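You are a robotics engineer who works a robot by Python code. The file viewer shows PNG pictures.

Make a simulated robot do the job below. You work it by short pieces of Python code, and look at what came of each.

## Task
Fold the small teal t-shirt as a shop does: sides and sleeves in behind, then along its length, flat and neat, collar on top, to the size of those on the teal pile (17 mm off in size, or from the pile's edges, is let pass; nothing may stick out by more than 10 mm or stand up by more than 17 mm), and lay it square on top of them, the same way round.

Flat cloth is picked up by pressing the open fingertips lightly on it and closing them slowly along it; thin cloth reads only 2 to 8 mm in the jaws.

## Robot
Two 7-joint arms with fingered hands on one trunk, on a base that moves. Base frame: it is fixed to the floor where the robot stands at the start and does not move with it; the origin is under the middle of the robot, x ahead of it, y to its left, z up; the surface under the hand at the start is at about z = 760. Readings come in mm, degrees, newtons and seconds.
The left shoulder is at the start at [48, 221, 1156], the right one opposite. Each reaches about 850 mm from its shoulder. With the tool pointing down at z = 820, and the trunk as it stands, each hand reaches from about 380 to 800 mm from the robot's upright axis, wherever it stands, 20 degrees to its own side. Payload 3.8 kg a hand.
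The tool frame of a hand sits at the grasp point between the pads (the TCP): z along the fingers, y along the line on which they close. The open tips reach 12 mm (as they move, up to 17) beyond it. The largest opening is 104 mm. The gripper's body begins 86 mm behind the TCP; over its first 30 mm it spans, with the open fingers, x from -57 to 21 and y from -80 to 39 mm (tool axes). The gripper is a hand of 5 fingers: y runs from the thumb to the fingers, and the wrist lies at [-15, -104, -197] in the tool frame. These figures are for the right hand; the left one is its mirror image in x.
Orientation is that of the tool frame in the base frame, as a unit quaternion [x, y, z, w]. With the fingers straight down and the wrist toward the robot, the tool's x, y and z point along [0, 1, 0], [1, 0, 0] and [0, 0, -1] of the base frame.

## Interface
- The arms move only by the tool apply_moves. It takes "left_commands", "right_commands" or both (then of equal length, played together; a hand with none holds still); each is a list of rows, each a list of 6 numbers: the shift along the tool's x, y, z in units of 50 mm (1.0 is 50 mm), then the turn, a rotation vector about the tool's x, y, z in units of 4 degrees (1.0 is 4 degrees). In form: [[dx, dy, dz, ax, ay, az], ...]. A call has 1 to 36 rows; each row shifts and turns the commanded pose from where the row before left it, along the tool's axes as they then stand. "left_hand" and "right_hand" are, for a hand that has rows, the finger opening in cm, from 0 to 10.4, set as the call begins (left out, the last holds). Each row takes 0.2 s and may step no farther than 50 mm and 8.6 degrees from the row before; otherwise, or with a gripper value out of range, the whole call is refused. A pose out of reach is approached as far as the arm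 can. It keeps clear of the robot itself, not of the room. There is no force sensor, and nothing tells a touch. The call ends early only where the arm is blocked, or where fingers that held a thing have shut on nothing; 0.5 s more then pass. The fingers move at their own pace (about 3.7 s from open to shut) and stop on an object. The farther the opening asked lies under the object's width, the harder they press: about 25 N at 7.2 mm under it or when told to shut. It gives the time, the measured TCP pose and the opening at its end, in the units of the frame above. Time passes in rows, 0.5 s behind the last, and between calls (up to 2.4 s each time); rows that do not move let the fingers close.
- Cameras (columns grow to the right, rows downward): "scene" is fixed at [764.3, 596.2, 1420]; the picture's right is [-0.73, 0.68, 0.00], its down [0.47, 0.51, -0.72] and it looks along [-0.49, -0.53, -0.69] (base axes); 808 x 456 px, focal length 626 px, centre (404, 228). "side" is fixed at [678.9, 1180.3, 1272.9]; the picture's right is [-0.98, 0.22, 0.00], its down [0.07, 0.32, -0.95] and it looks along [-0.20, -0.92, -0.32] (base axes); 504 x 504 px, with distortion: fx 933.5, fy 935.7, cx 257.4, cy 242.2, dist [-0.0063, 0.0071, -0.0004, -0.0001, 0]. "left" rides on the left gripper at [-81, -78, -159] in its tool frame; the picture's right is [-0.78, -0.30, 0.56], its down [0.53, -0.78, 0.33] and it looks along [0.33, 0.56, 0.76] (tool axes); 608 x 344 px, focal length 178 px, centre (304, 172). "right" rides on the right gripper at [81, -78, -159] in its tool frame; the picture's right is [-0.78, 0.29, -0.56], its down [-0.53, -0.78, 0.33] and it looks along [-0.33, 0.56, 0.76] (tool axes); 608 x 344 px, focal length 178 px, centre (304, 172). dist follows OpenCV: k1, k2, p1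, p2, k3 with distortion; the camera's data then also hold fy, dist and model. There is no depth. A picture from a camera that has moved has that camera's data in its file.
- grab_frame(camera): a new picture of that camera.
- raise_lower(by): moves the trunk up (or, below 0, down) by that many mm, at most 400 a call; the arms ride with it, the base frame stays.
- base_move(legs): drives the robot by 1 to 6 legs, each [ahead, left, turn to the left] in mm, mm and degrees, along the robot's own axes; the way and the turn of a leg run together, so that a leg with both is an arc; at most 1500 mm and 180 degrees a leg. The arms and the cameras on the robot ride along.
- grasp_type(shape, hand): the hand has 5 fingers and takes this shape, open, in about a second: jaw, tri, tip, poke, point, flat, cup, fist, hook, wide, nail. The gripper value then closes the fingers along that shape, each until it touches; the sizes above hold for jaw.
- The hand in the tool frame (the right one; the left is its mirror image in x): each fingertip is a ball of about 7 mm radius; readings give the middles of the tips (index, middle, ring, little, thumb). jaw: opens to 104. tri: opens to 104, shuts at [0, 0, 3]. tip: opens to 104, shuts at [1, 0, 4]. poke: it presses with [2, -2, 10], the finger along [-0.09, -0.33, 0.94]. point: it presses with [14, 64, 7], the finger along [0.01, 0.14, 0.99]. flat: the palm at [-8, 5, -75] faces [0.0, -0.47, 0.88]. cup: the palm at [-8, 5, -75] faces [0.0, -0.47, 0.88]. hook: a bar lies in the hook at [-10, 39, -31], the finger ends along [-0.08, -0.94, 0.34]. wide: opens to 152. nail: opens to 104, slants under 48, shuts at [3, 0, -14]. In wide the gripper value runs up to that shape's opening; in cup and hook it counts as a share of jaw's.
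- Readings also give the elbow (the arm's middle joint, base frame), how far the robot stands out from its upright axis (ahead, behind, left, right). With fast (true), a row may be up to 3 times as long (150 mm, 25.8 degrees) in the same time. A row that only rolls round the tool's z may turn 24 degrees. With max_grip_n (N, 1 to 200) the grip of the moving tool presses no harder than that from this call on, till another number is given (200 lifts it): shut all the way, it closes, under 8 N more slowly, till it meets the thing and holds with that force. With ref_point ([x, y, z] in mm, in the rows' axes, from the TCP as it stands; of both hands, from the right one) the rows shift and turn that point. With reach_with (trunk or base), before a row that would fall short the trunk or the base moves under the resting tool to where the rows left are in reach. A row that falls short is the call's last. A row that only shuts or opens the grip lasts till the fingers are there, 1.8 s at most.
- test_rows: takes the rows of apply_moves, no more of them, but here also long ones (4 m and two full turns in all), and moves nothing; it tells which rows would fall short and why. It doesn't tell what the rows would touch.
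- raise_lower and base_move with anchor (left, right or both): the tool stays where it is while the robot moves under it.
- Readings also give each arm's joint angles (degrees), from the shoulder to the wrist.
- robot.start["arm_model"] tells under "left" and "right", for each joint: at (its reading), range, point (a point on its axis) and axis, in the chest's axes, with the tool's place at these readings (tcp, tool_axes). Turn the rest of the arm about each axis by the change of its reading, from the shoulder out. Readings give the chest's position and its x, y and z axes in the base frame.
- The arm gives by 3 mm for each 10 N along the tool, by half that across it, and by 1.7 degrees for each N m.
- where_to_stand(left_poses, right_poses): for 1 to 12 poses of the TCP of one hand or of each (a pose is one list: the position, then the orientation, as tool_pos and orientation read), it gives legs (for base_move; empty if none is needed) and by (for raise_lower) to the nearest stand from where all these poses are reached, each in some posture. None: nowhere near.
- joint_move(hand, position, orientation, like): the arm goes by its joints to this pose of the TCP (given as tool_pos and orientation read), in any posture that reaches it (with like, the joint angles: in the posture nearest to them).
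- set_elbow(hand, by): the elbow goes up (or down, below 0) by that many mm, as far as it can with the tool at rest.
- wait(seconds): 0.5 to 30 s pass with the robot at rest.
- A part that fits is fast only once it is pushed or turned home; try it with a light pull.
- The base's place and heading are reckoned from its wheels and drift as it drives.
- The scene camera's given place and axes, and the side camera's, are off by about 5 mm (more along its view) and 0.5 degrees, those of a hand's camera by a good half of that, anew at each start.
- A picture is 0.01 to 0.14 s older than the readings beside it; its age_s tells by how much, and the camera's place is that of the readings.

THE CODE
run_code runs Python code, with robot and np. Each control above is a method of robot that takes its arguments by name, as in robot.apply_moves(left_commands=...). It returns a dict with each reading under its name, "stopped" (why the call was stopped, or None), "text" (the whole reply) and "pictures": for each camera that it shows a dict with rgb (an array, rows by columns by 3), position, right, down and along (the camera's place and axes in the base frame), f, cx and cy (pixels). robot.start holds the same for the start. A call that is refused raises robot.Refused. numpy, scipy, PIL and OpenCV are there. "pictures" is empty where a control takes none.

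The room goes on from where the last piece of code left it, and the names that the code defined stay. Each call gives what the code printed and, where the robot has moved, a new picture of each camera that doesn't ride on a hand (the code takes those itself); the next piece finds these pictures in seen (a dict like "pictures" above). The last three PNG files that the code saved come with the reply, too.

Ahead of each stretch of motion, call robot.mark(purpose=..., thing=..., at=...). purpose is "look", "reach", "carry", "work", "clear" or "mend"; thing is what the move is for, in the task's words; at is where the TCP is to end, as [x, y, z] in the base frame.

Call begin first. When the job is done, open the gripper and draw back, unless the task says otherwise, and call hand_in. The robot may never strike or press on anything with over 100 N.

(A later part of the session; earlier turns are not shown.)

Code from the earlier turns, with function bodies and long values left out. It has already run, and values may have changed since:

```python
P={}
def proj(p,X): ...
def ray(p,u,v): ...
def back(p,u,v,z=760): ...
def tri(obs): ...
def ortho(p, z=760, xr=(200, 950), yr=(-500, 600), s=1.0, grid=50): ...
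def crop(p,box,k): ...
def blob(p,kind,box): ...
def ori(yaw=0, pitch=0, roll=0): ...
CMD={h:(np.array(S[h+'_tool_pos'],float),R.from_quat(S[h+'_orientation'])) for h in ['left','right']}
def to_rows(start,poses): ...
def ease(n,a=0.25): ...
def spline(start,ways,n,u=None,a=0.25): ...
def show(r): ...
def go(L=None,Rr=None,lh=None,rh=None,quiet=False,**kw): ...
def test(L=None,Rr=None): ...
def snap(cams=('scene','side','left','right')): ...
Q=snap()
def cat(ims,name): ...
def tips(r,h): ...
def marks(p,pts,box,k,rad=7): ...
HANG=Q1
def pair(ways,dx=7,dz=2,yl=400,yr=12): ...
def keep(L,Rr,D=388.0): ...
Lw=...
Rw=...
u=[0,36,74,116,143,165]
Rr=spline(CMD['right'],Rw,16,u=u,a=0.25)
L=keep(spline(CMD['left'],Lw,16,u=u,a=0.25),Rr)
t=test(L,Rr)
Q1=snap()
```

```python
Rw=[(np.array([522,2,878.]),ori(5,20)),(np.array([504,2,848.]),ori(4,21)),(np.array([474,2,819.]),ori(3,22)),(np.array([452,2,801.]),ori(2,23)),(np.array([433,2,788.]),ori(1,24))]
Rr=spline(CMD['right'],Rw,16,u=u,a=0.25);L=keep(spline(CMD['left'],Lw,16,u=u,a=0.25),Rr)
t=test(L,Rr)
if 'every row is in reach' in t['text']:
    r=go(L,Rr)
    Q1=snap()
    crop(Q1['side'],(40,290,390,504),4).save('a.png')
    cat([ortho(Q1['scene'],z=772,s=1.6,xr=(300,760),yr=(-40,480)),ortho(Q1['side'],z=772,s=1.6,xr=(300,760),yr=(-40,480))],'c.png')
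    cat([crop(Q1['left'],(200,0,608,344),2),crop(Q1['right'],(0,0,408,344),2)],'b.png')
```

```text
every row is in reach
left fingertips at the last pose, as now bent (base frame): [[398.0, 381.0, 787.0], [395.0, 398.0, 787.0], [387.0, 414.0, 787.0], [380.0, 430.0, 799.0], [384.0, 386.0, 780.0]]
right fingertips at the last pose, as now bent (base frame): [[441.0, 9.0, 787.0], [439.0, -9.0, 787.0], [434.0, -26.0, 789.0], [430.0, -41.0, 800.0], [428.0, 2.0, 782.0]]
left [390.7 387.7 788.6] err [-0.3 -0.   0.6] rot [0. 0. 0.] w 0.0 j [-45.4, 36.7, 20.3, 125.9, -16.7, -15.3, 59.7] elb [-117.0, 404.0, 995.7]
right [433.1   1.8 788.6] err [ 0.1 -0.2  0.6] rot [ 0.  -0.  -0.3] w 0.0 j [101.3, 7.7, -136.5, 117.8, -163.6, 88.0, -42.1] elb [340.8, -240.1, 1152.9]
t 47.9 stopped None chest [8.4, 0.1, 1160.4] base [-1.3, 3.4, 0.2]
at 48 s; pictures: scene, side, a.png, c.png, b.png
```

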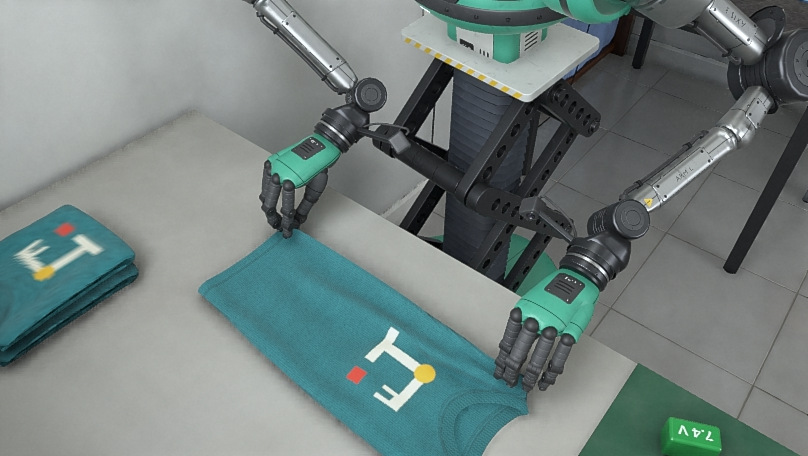

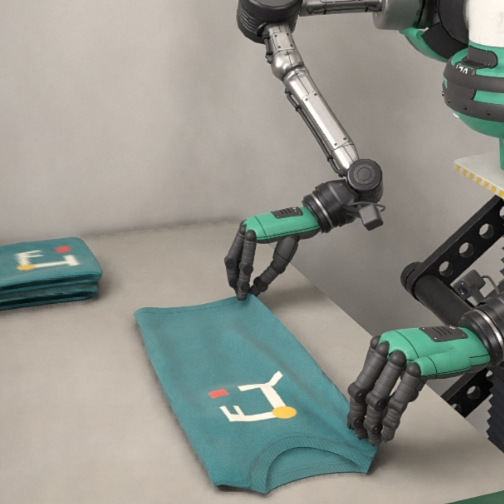

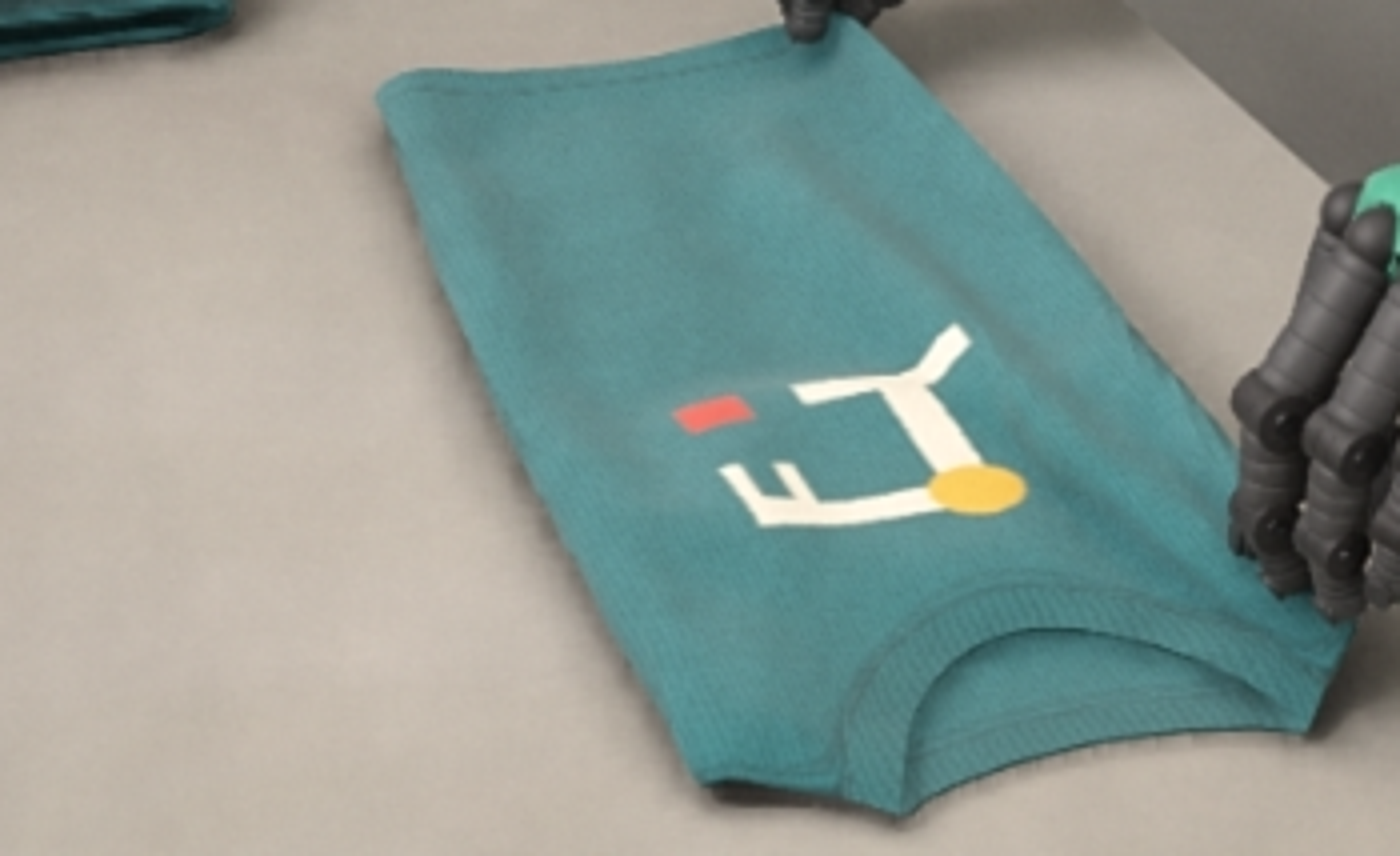

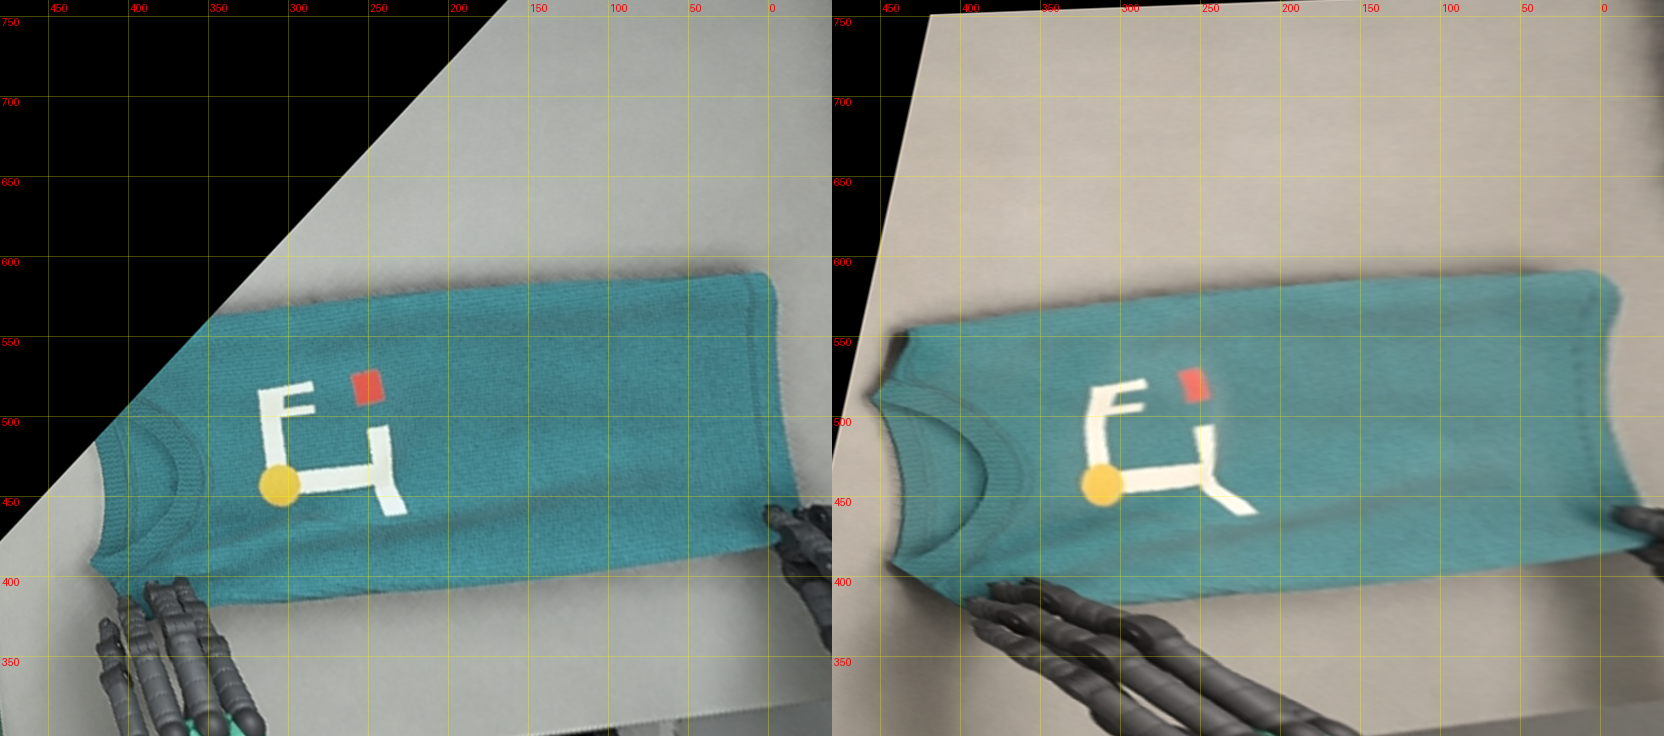

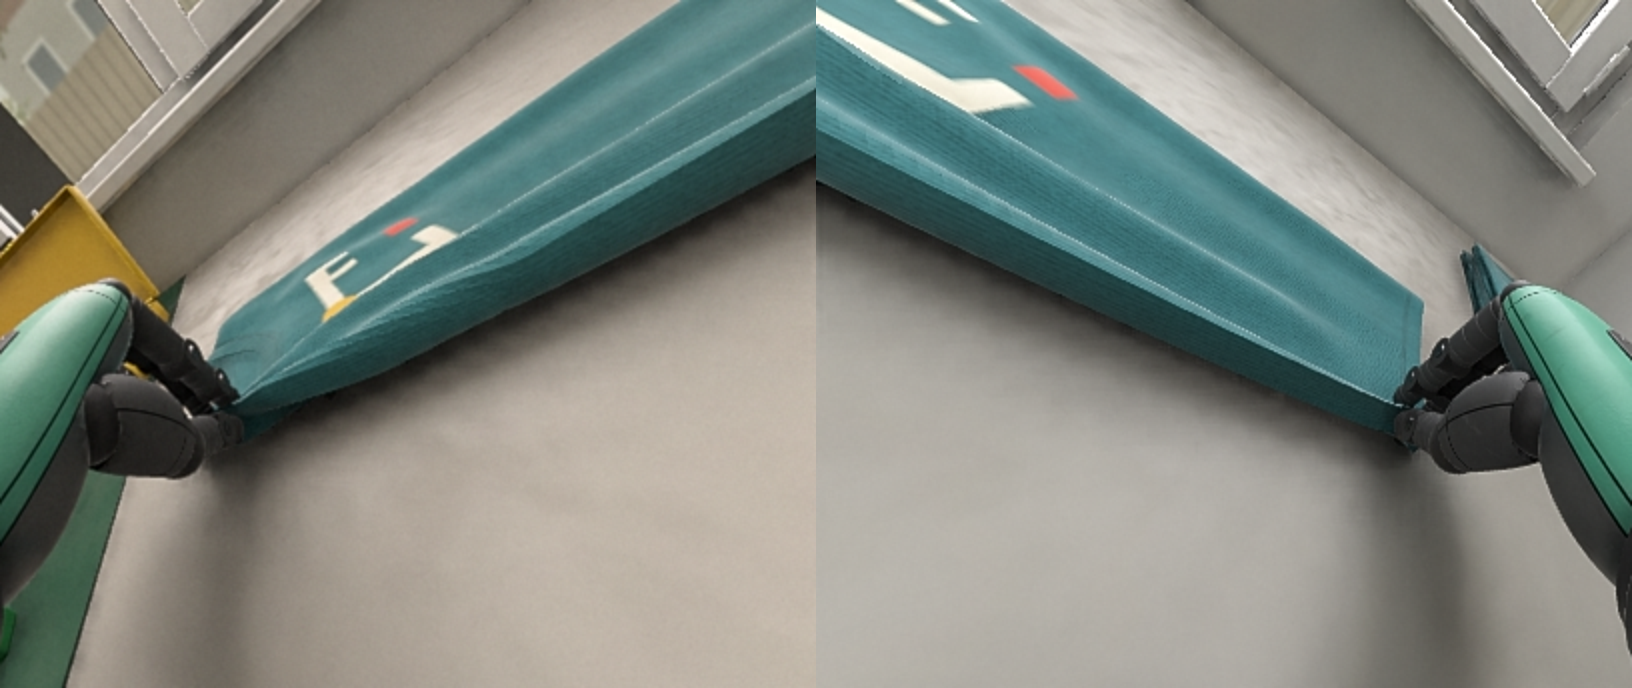

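```python
cat([crop(Q1['scene'],(330,310,450,420),7),crop(Q1['side'],(195,355,315,435),7)],'a.png')
cat([crop(Q1['left'],(300,60,520,230),4),crop(Q1['right'],(0,0,220,170),4)],'b.png')
```

```text
at 48 s; pictures: a.png, b.png
```

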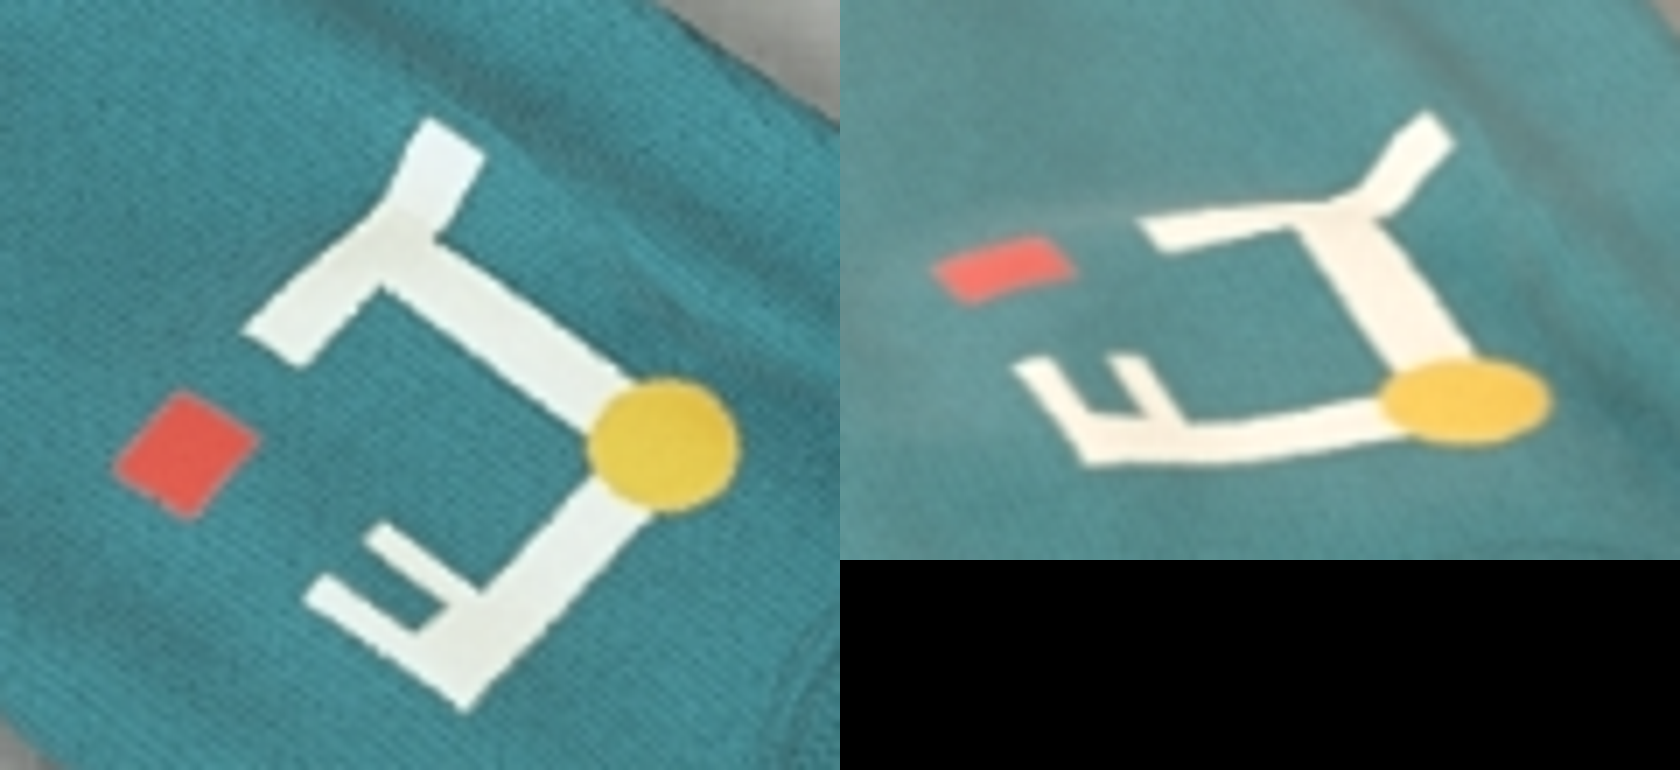

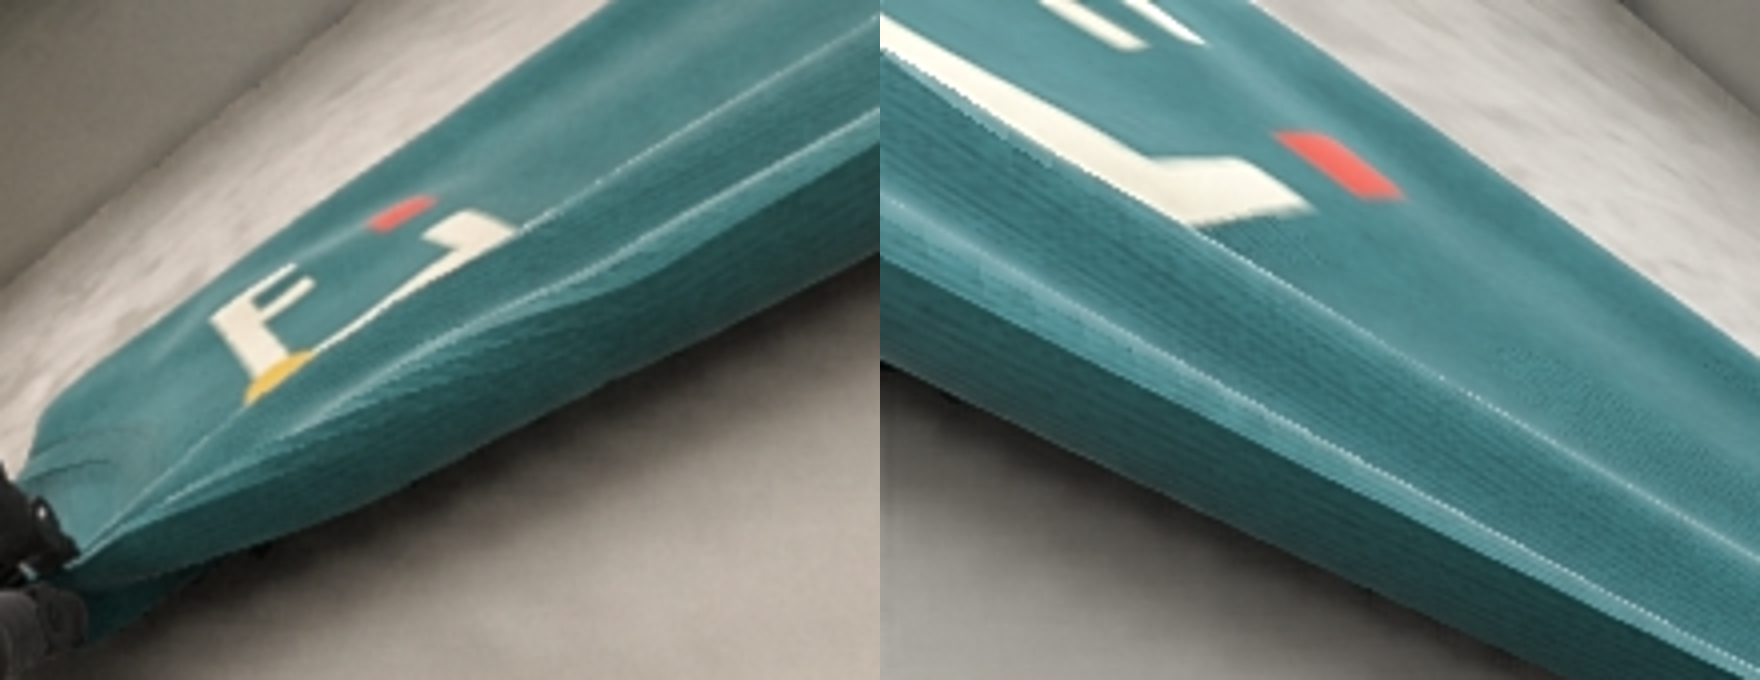

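```python
def T2(a,b,Q=Q1,o1=(330,310,7),o2=(195,355,7),off=840):
    X,e=tri([(Q['scene'],o1[0]+a[0]/o1[2],o1[1]+a[1]/o1[2]),(Q['side'],o2[0]+(b[0]-off)/o2[2],o2[1]+b[1]/o2[2])]); print(np.round(X,1),e)
T2((430,116),(1430,110));T2((486,155),(1457,145));T2((435,238),(1385,218));T2((382,287),(1295,228));T2((242,332),(1136,220));T2((186,455),(1004,270));T2((664,445),(1467,401));T2((466,712),(1088,466));T2((303,598),(1012,368))
# near edge profile: rays of the left/right cameras along the lower silhouette
for p,uv in [(Q1['left'],(300+600/4,60+388/4)),(Q1['left'],(300+870/4,60+258/4)),(Q1['right'],((1200-880)/4,512/4))]:
    print([np.round(back(p,*uv,z),0) for z in (762,770)])
```

```text
[443.4 230.9 780.9] [array([ 0., -0.]), array([-0.1, -0. ])]
[442.1 244.3 781. ] [array([ 0., -0.]), array([-0. , -0.1])]
[454.7 244.8 769.1] [array([ 0.3, -0.3]), array([-0.4,  0.1])]
[469.9 247.  770.4] [array([-0.,  0.]), array([ 0. , -0.1])]
[494.1 236.7 769.5] [array([-0.1,  0.2]), array([ 0.2, -0.2])]
[518.1 249.6 769.9] [array([-0.3,  0.4]), array([ 0.5, -0.3])]
[454.9 303.2 767.5] [array([-0. ,  0.1]), array([ 0. , -0.1])]
[517.6 320.1 773.6] [array([-0.4,  0.6]), array([ 0.6, -0.4])]
[522.9 285.5 772.3] [array([-0.5,  0.7]), array([ 0.8, -0.5])]
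[array([394., 256., 762.]), array([385., 258., 770.])]
[array([395., 211., 762.]), array([386., 217., 770.])]
[array([408., 182., 762.]), array([402., 176., 770.])]
at 48 s; pictures: none, as the robot has not moved
```

```python
robot.mark(purpose='work',thing='small teal t-shirt, draw the first side fold straight',at=[366,385,783])
Lw=[(np.array([366,385,783.]),ori(6,30))]
Rw=[(np.array([408,-2,784.]),ori(-2,19))]
Rr=spline(CMD['right'],Rw,6,a=0.35);L=spline(CMD['left'],Lw,6,a=0.35)
t=test(L,Rr)
def views(z=770):
    global Q1
    Q1=snap()
    crop(Q1['side'],(80,290,430,504),4).save('a.png')
    cat([ortho(Q1['scene'],z=z,s=1.6,xr=(300,700),yr=(-40,480)),ortho(Q1['side'],z=z,s=1.6,xr=(300,700),yr=(-40,480))],'c.png')
    cat([crop(Q1['left'],(200,0,608,344),2),crop(Q1['right'],(0,0,408,344),2)],'b.png')
if 'every row is in reach' in t['text']:
    r=go(L,Rr); views()
```

```text
every row is in reach
left fingertips at the last pose, as now bent (base frame): [[373.0, 378.0, 782.0], [370.0, 395.0, 781.0], [362.0, 412.0, 782.0], [356.0, 427.0, 795.0], [359.0, 383.0, 775.0]]
right fingertips at the last pose, as now bent (base frame): [[416.0, 4.0, 782.0], [413.0, -13.0, 782.0], [407.0, -30.0, 785.0], [404.0, -45.0, 797.0], [402.0, -2.0, 778.0]]
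left [365.9 385.1 783.5] err [-0.1  0.1  0.5] rot [ 0.  -0.3 -0. ] w 0.0 j [-50.4, 34.9, 22.2, 128.2, -16.6, -14.2, 59.1] elb [-135.1, 397.0, 1009.2]
right [408.2  -2.7 784.4] err [ 0.2 -0.7  0.4] rot [-0.1 -0.1 -0.1] w 0.0 j [100.5, 8.6, -134.2, 120.3, -158.5, 89.3, -42.3] elb [340.0, -244.1, 1150.0]
t 49.7 stopped None chest [8.5, 0.1, 1160.4] base [-1.3, 3.4, 0.2]
at 50 s; pictures: scene, side, a.png, c.png, b.png
```

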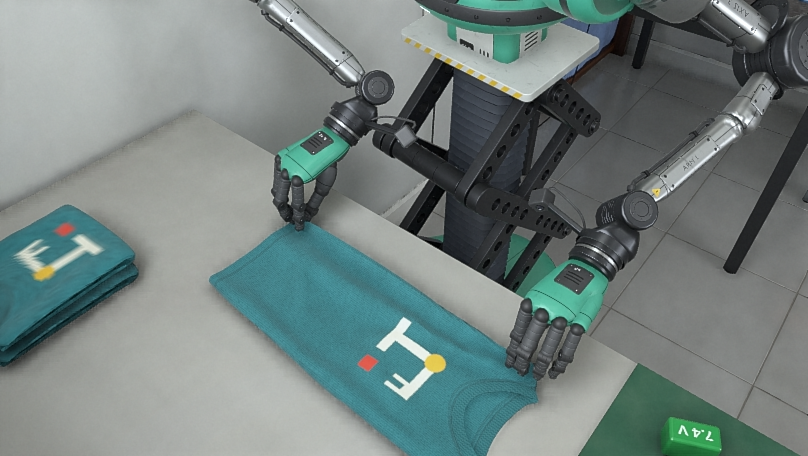

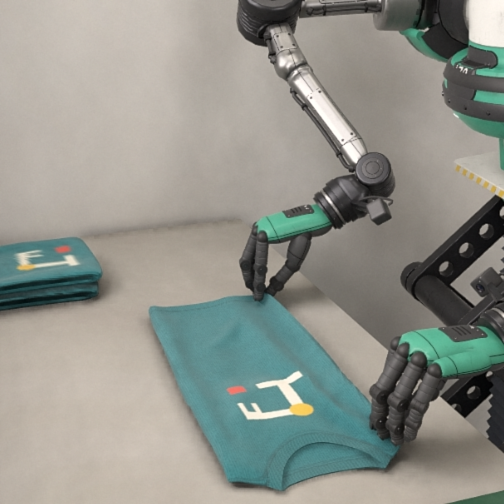

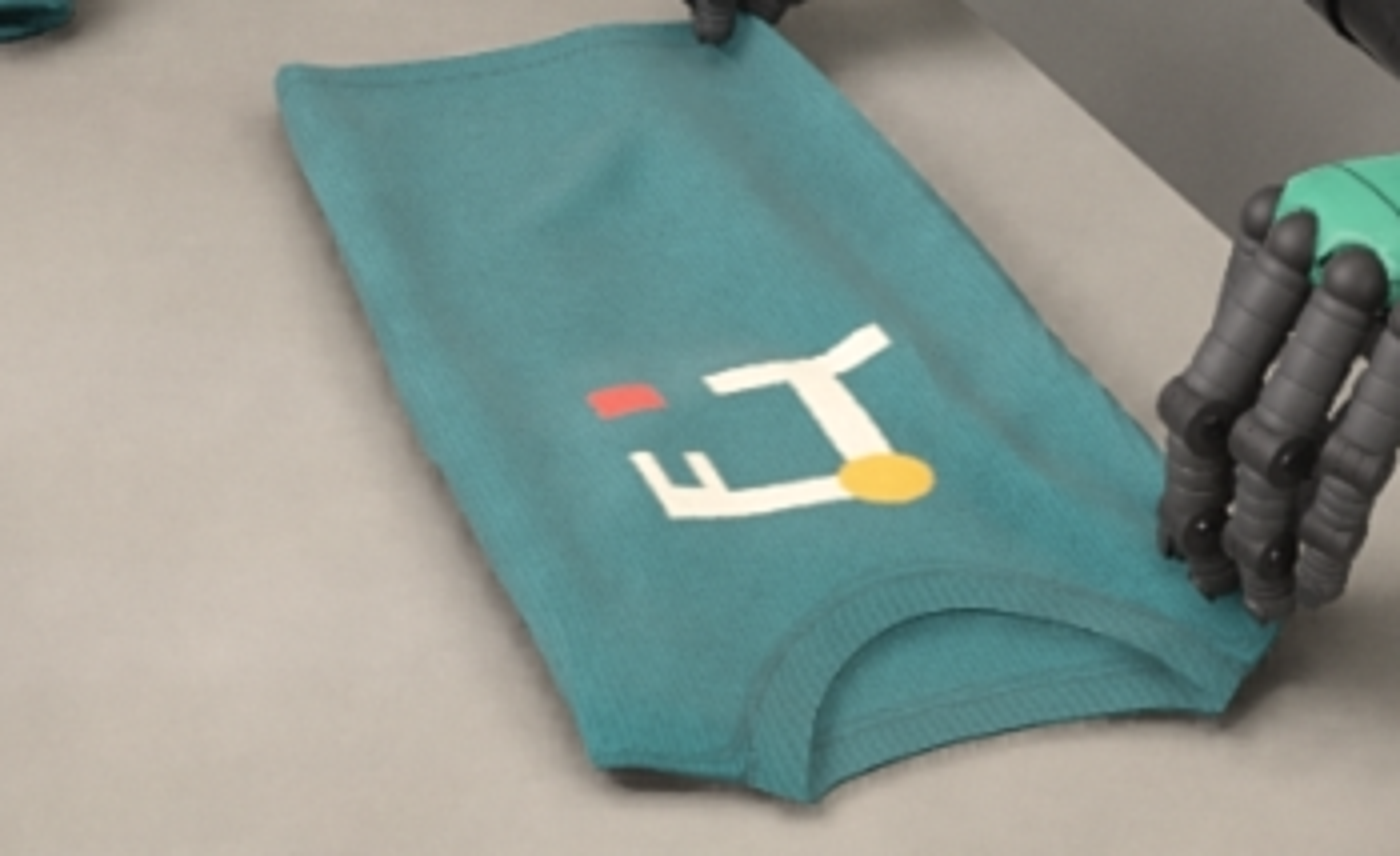

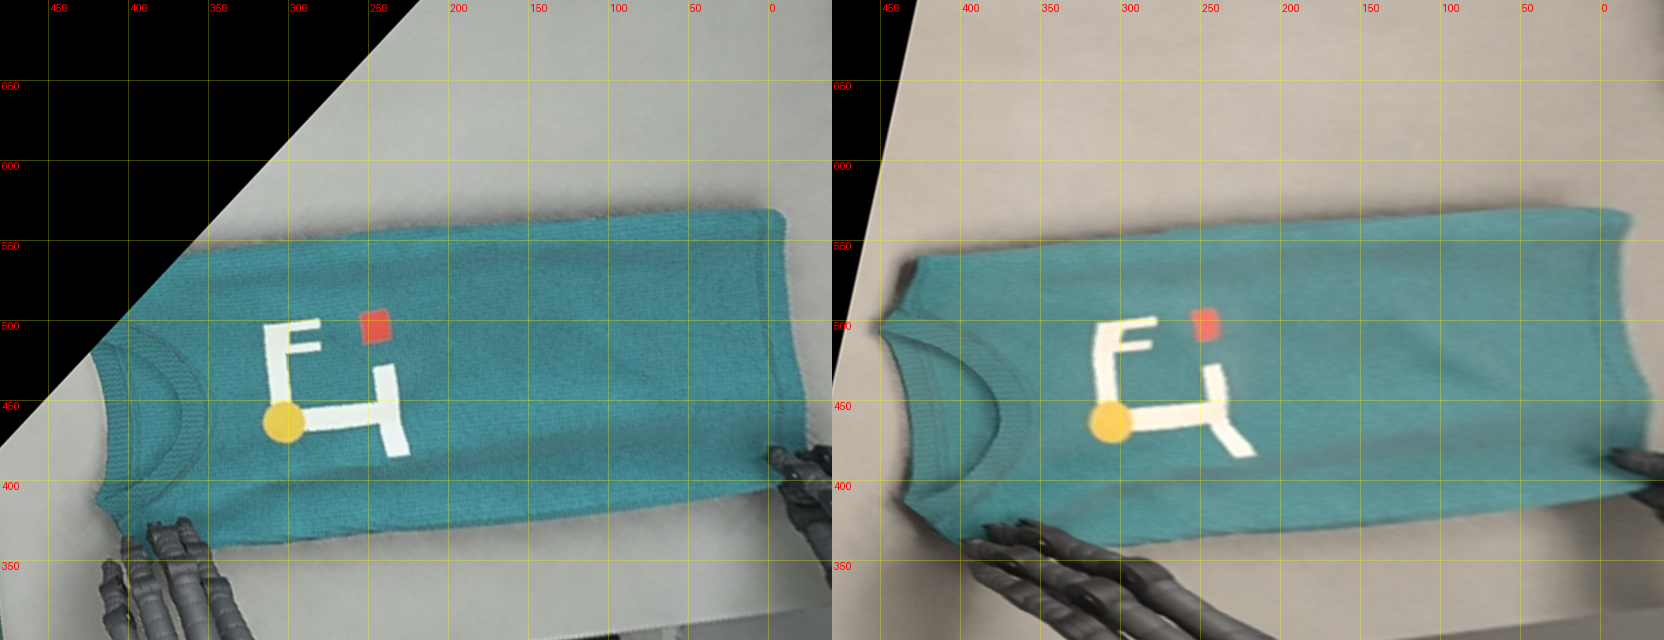

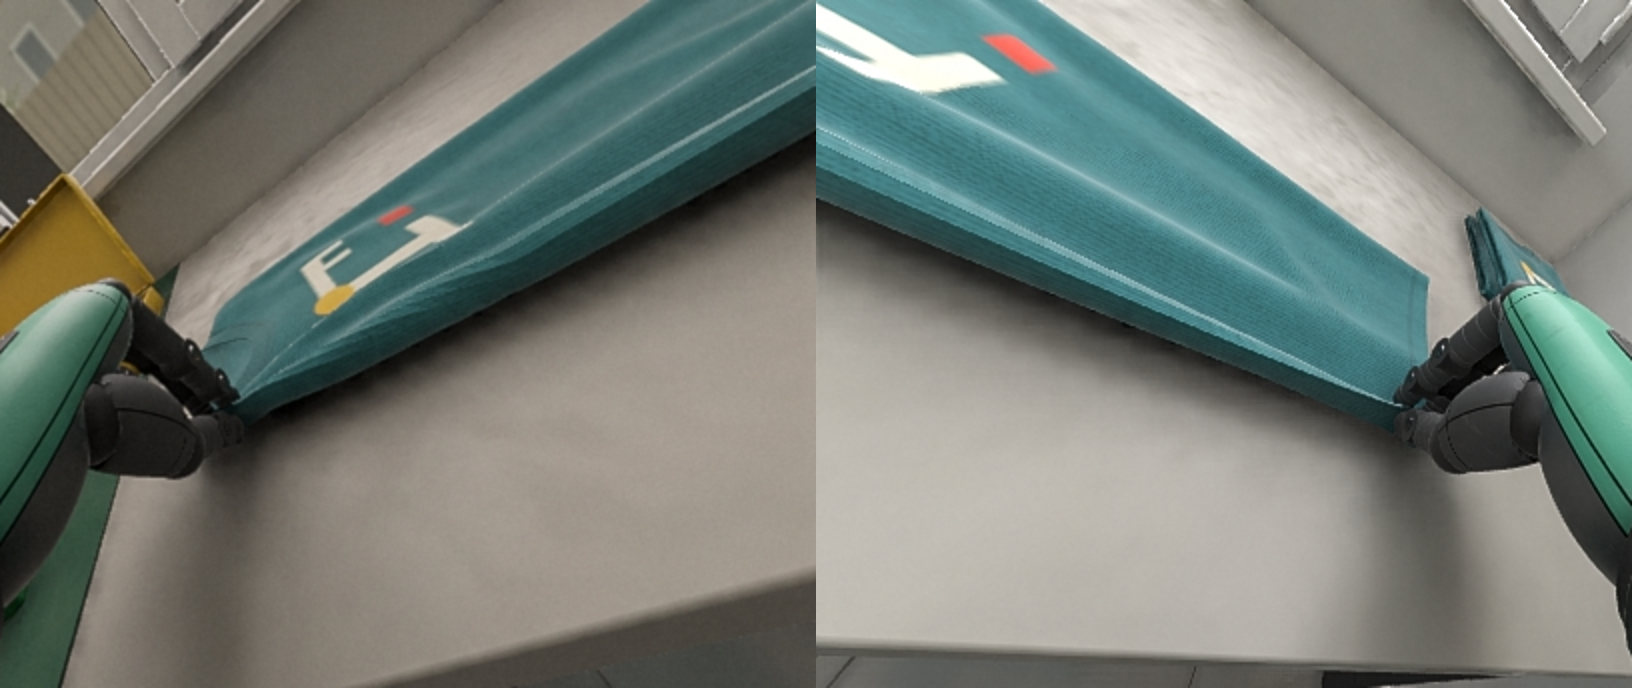

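```python
robot.mark(purpose='clear',thing='small teal t-shirt',at=[352,380,860])
Lw=[(np.array([364,385,785.]),ori(6,30)),(np.array([350,383,795.]),ori(6,27)),(np.array([350,370,870.]),ori(12,12))]
Rw=[(np.array([406,-2,785.]),ori(-2,19)),(np.array([393,-3,795.]),ori(-2,16)),(np.array([405,10,870.]),ori(8,5))]
L=spline(CMD['left'],Lw[:1],4)+spline(Lw[0],Lw[1:],9,u=[0,35,100],a=0.35)
Rr=spline(CMD['right'],Rw[:1],4)+spline(Rw[0],Rw[1:],9,u=[0,35,100],a=0.35)
t=test(L,Rr)
if 'every row is in reach' in t['text']:
    r=go(L,Rr,4.4,4.4); views(768)
```

```text
left hand would fall short: row 12, 13 (row 12: joint 4 at its end (1 is at the shoulder); short by 17.0 mm and 2.0 degrees; the last pose is in reach with the trunk moved by 50.0 mm; with reach_with the robot looks for a place from which the rows are in reach)
left fingertips at the last pose, as now bent (base frame): [[357.0, 364.0, 867.0], [353.0, 381.0, 867.0], [343.0, 396.0, 869.0], [339.0, 412.0, 882.0], [341.0, 367.0, 865.0]]
right fingertips at the last pose, as now bent (base frame): [[409.0, 17.0, 866.0], [411.0, -1.0, 867.0], [409.0, -18.0, 871.0], [411.0, -33.0, 883.0], [398.0, 9.0, 866.0]]
at 50 s; pictures: scene, side
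```

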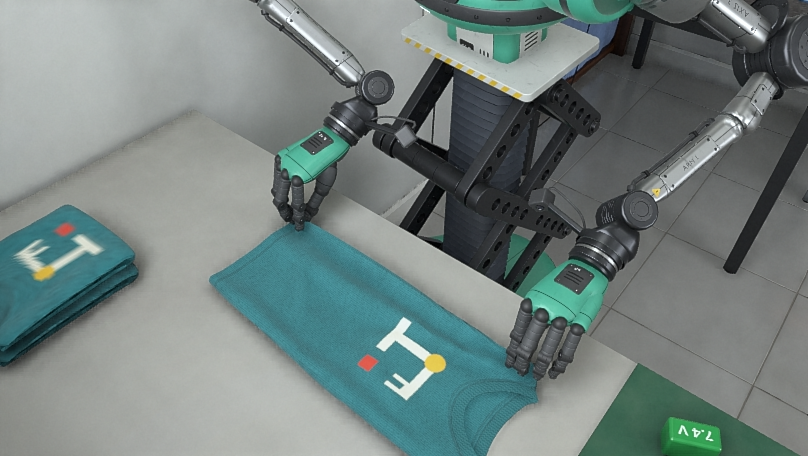

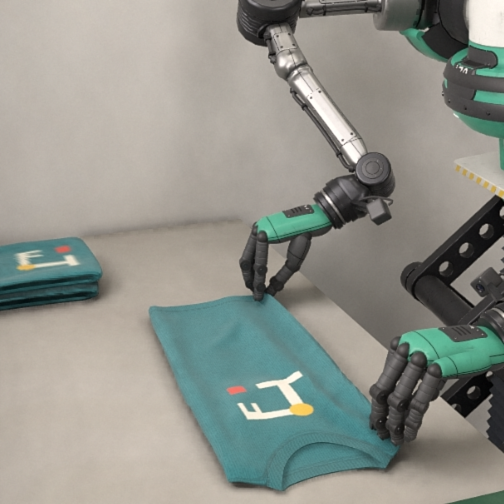

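```python
robot.mark(purpose='clear',thing='small teal t-shirt',at=[380,375,855])
Lw=[(np.array([364,385,785.]),ori(6,30)),(np.array([352,383,798.]),ori(6,26)),(np.array([380,375,855.]),ori(10,10))]
Rw=[(np.array([406,-2,785.]),ori(-2,19)),(np.array([394,-3,797.]),ori(-2,16)),(np.array([420,10,855.]),ori(8,5))]
L=spline(CMD['left'],Lw[:1],4)+spline(Lw[0],Lw[1:],9,u=[0,35,100],a=0.35)
Rr=spline(CMD['right'],Rw[:1],4)+spline(Rw[0],Rw[1:],9,u=[0,35,100],a=0.35)
t=test(L,Rr)
if 'every row is in reach' in t['text']:
    r=go(L,Rr,4.4,4.4); views(768)
```

```text
every row is in reach
left fingertips at the last pose, as now bent (base frame): [[387.0, 369.0, 852.0], [384.0, 386.0, 852.0], [374.0, 401.0, 855.0], [371.0, 417.0, 868.0], [371.0, 372.0, 850.0]]
right fingertips at the last pose, as now bent (base frame): [[425.0, 17.0, 851.0], [426.0, -1.0, 852.0], [424.0, -18.0, 856.0], [426.0, -33.0, 868.0], [413.0, 9.0, 851.0]]
left [379.5 375.  855.1] err [-0.5 -0.   0.1] rot [-0.   0.1  0.2] w 44.8 j [-54.4, 57.9, 40.7, 139.5, 28.3, -49.7, 48.7] elb [-64.0, 479.0, 1071.2]
right [420.1  10.  855.7] err [0.1 0.  0.7] rot [-0.1 -0.4 -0.2] w 43.1 j [111.6, 21.5, -122.8, 124.7, -140.5, 70.1, -67.0] elb [324.0, -305.1, 1209.0]
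t 53.7 stopped None chest [8.1, 0.1, 1161.2] base [-1.3, 3.4, 0.2]
at 54 s; pictures: scene, side, a.png, c.png, b.png
```

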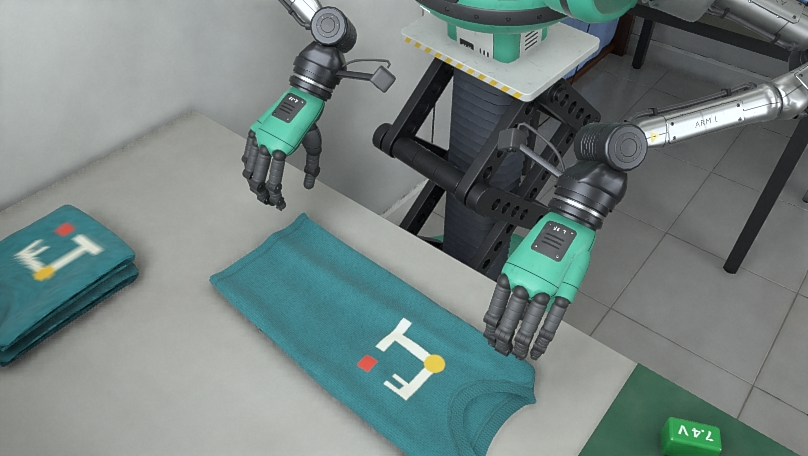

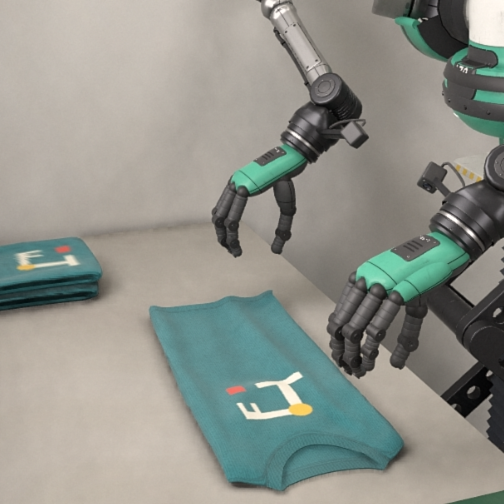

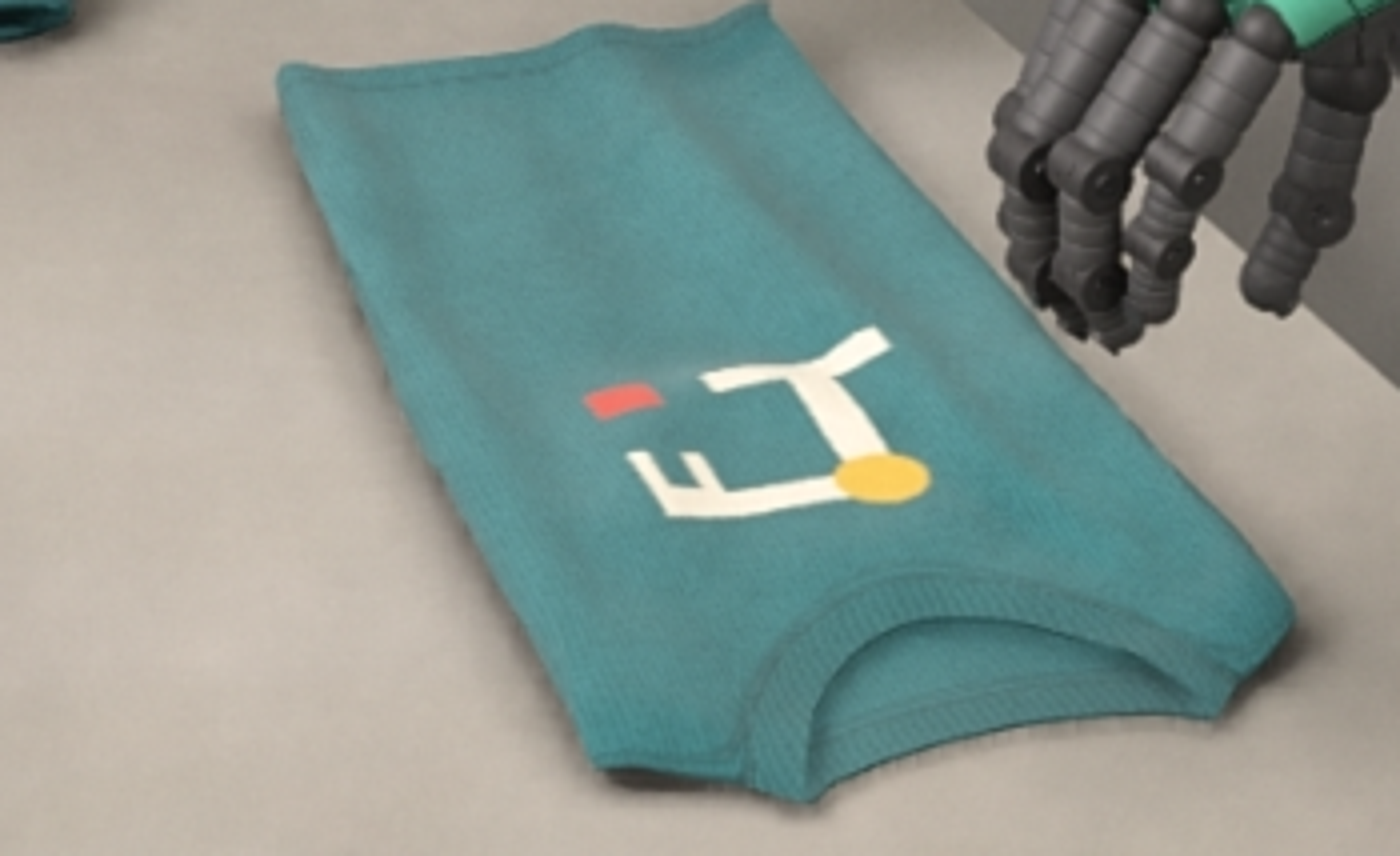

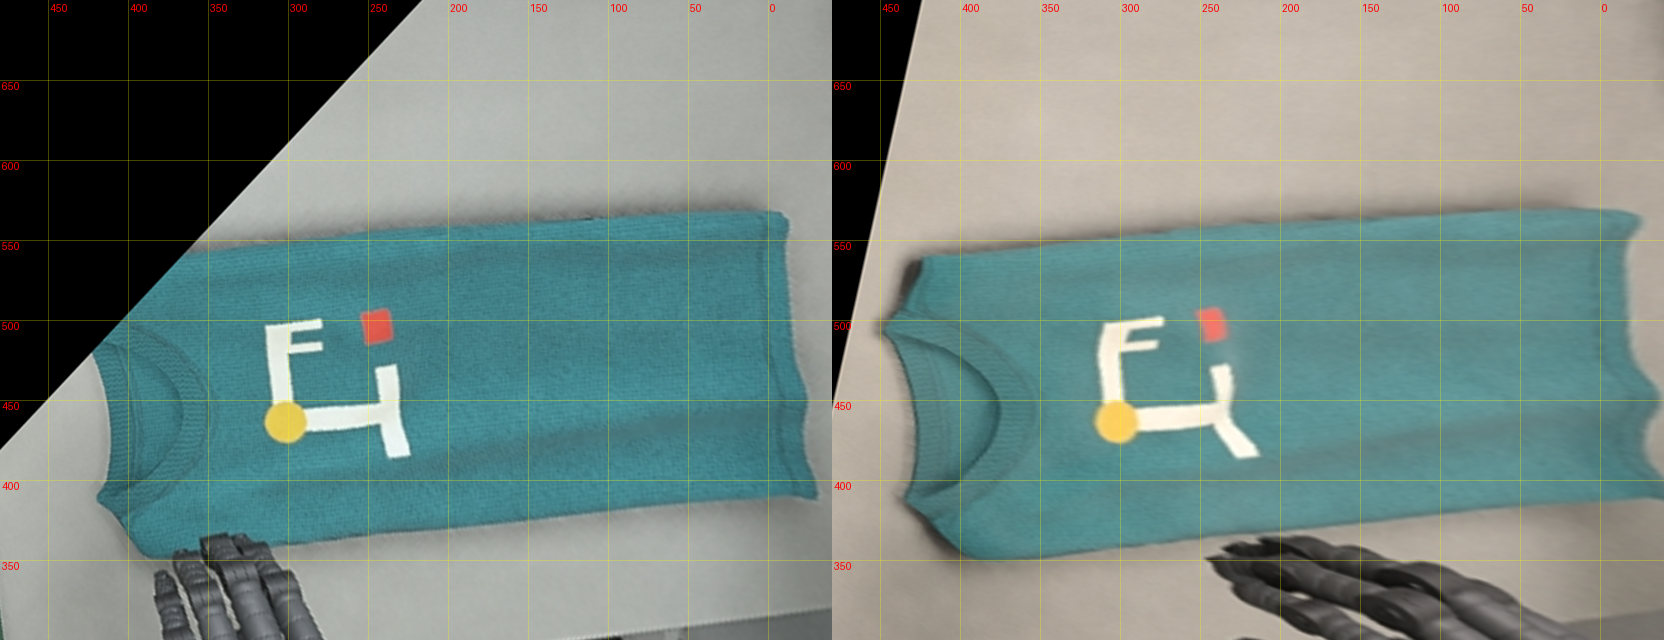

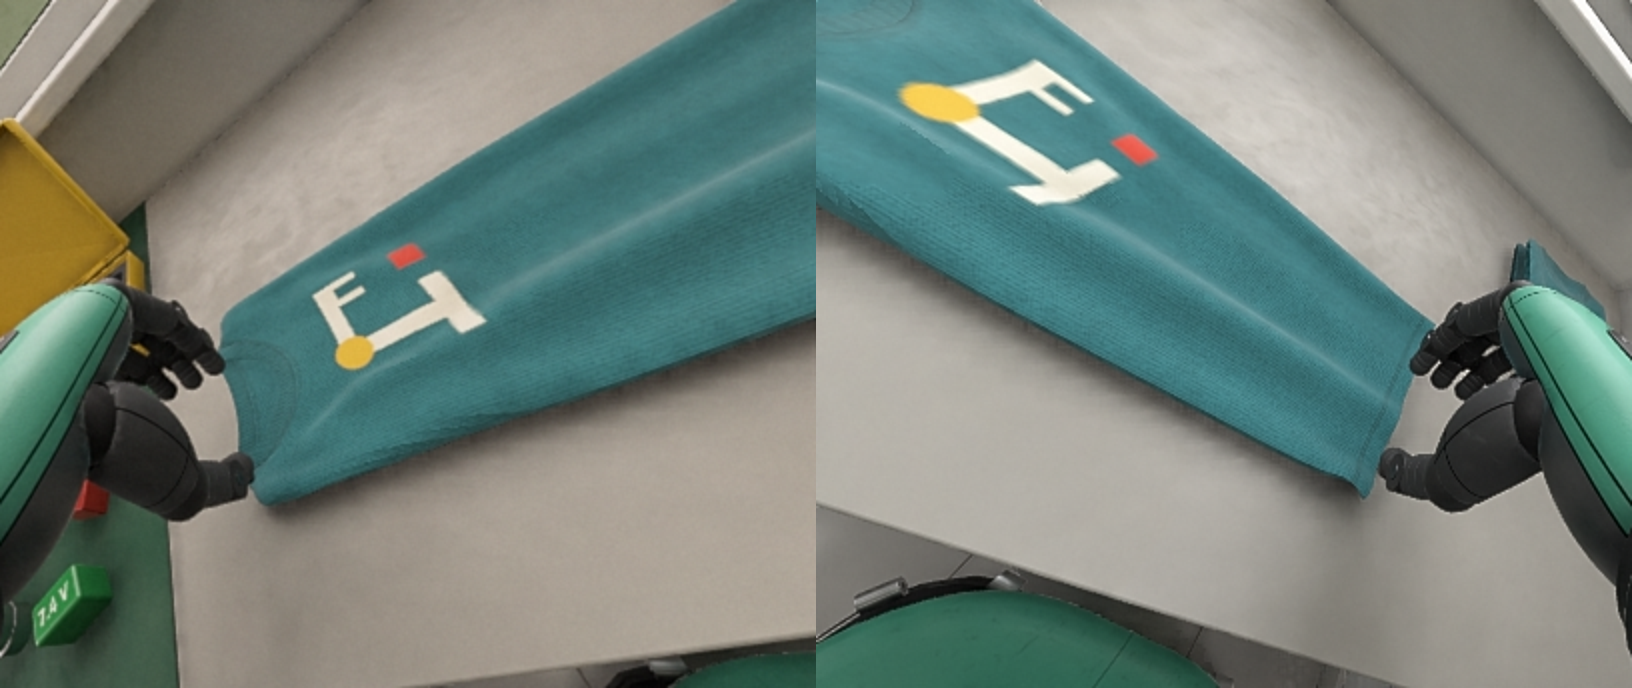

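```python
STR=Q1
cat([ortho(Q1['left'],z=765,s=2,xr=(320,600),yr=(0,450),grid=20),ortho(Q1['right'],z=765,s=2,xr=(320,600),yr=(-50,350),grid=20)],'a.png')
cat([ortho(HANG['left'],z=790,s=2.5,xr=(600,880),yr=(-290,-40),grid=20),ortho(HANG['right'],z=790,s=2.5,xr=(600,880),yr=(-290,-40),grid=20)],'b.png')
cat([ortho(P['scene'],z=790,s=2.5,xr=(600,880),yr=(-290,-40),grid=20),ortho(Q['right'],z=790,s=2.5,xr=(600,880),yr=(-290,-40),grid=20)],'c.png')
```

```text
at 54 s; pictures: a.png, b.png, c.png
```

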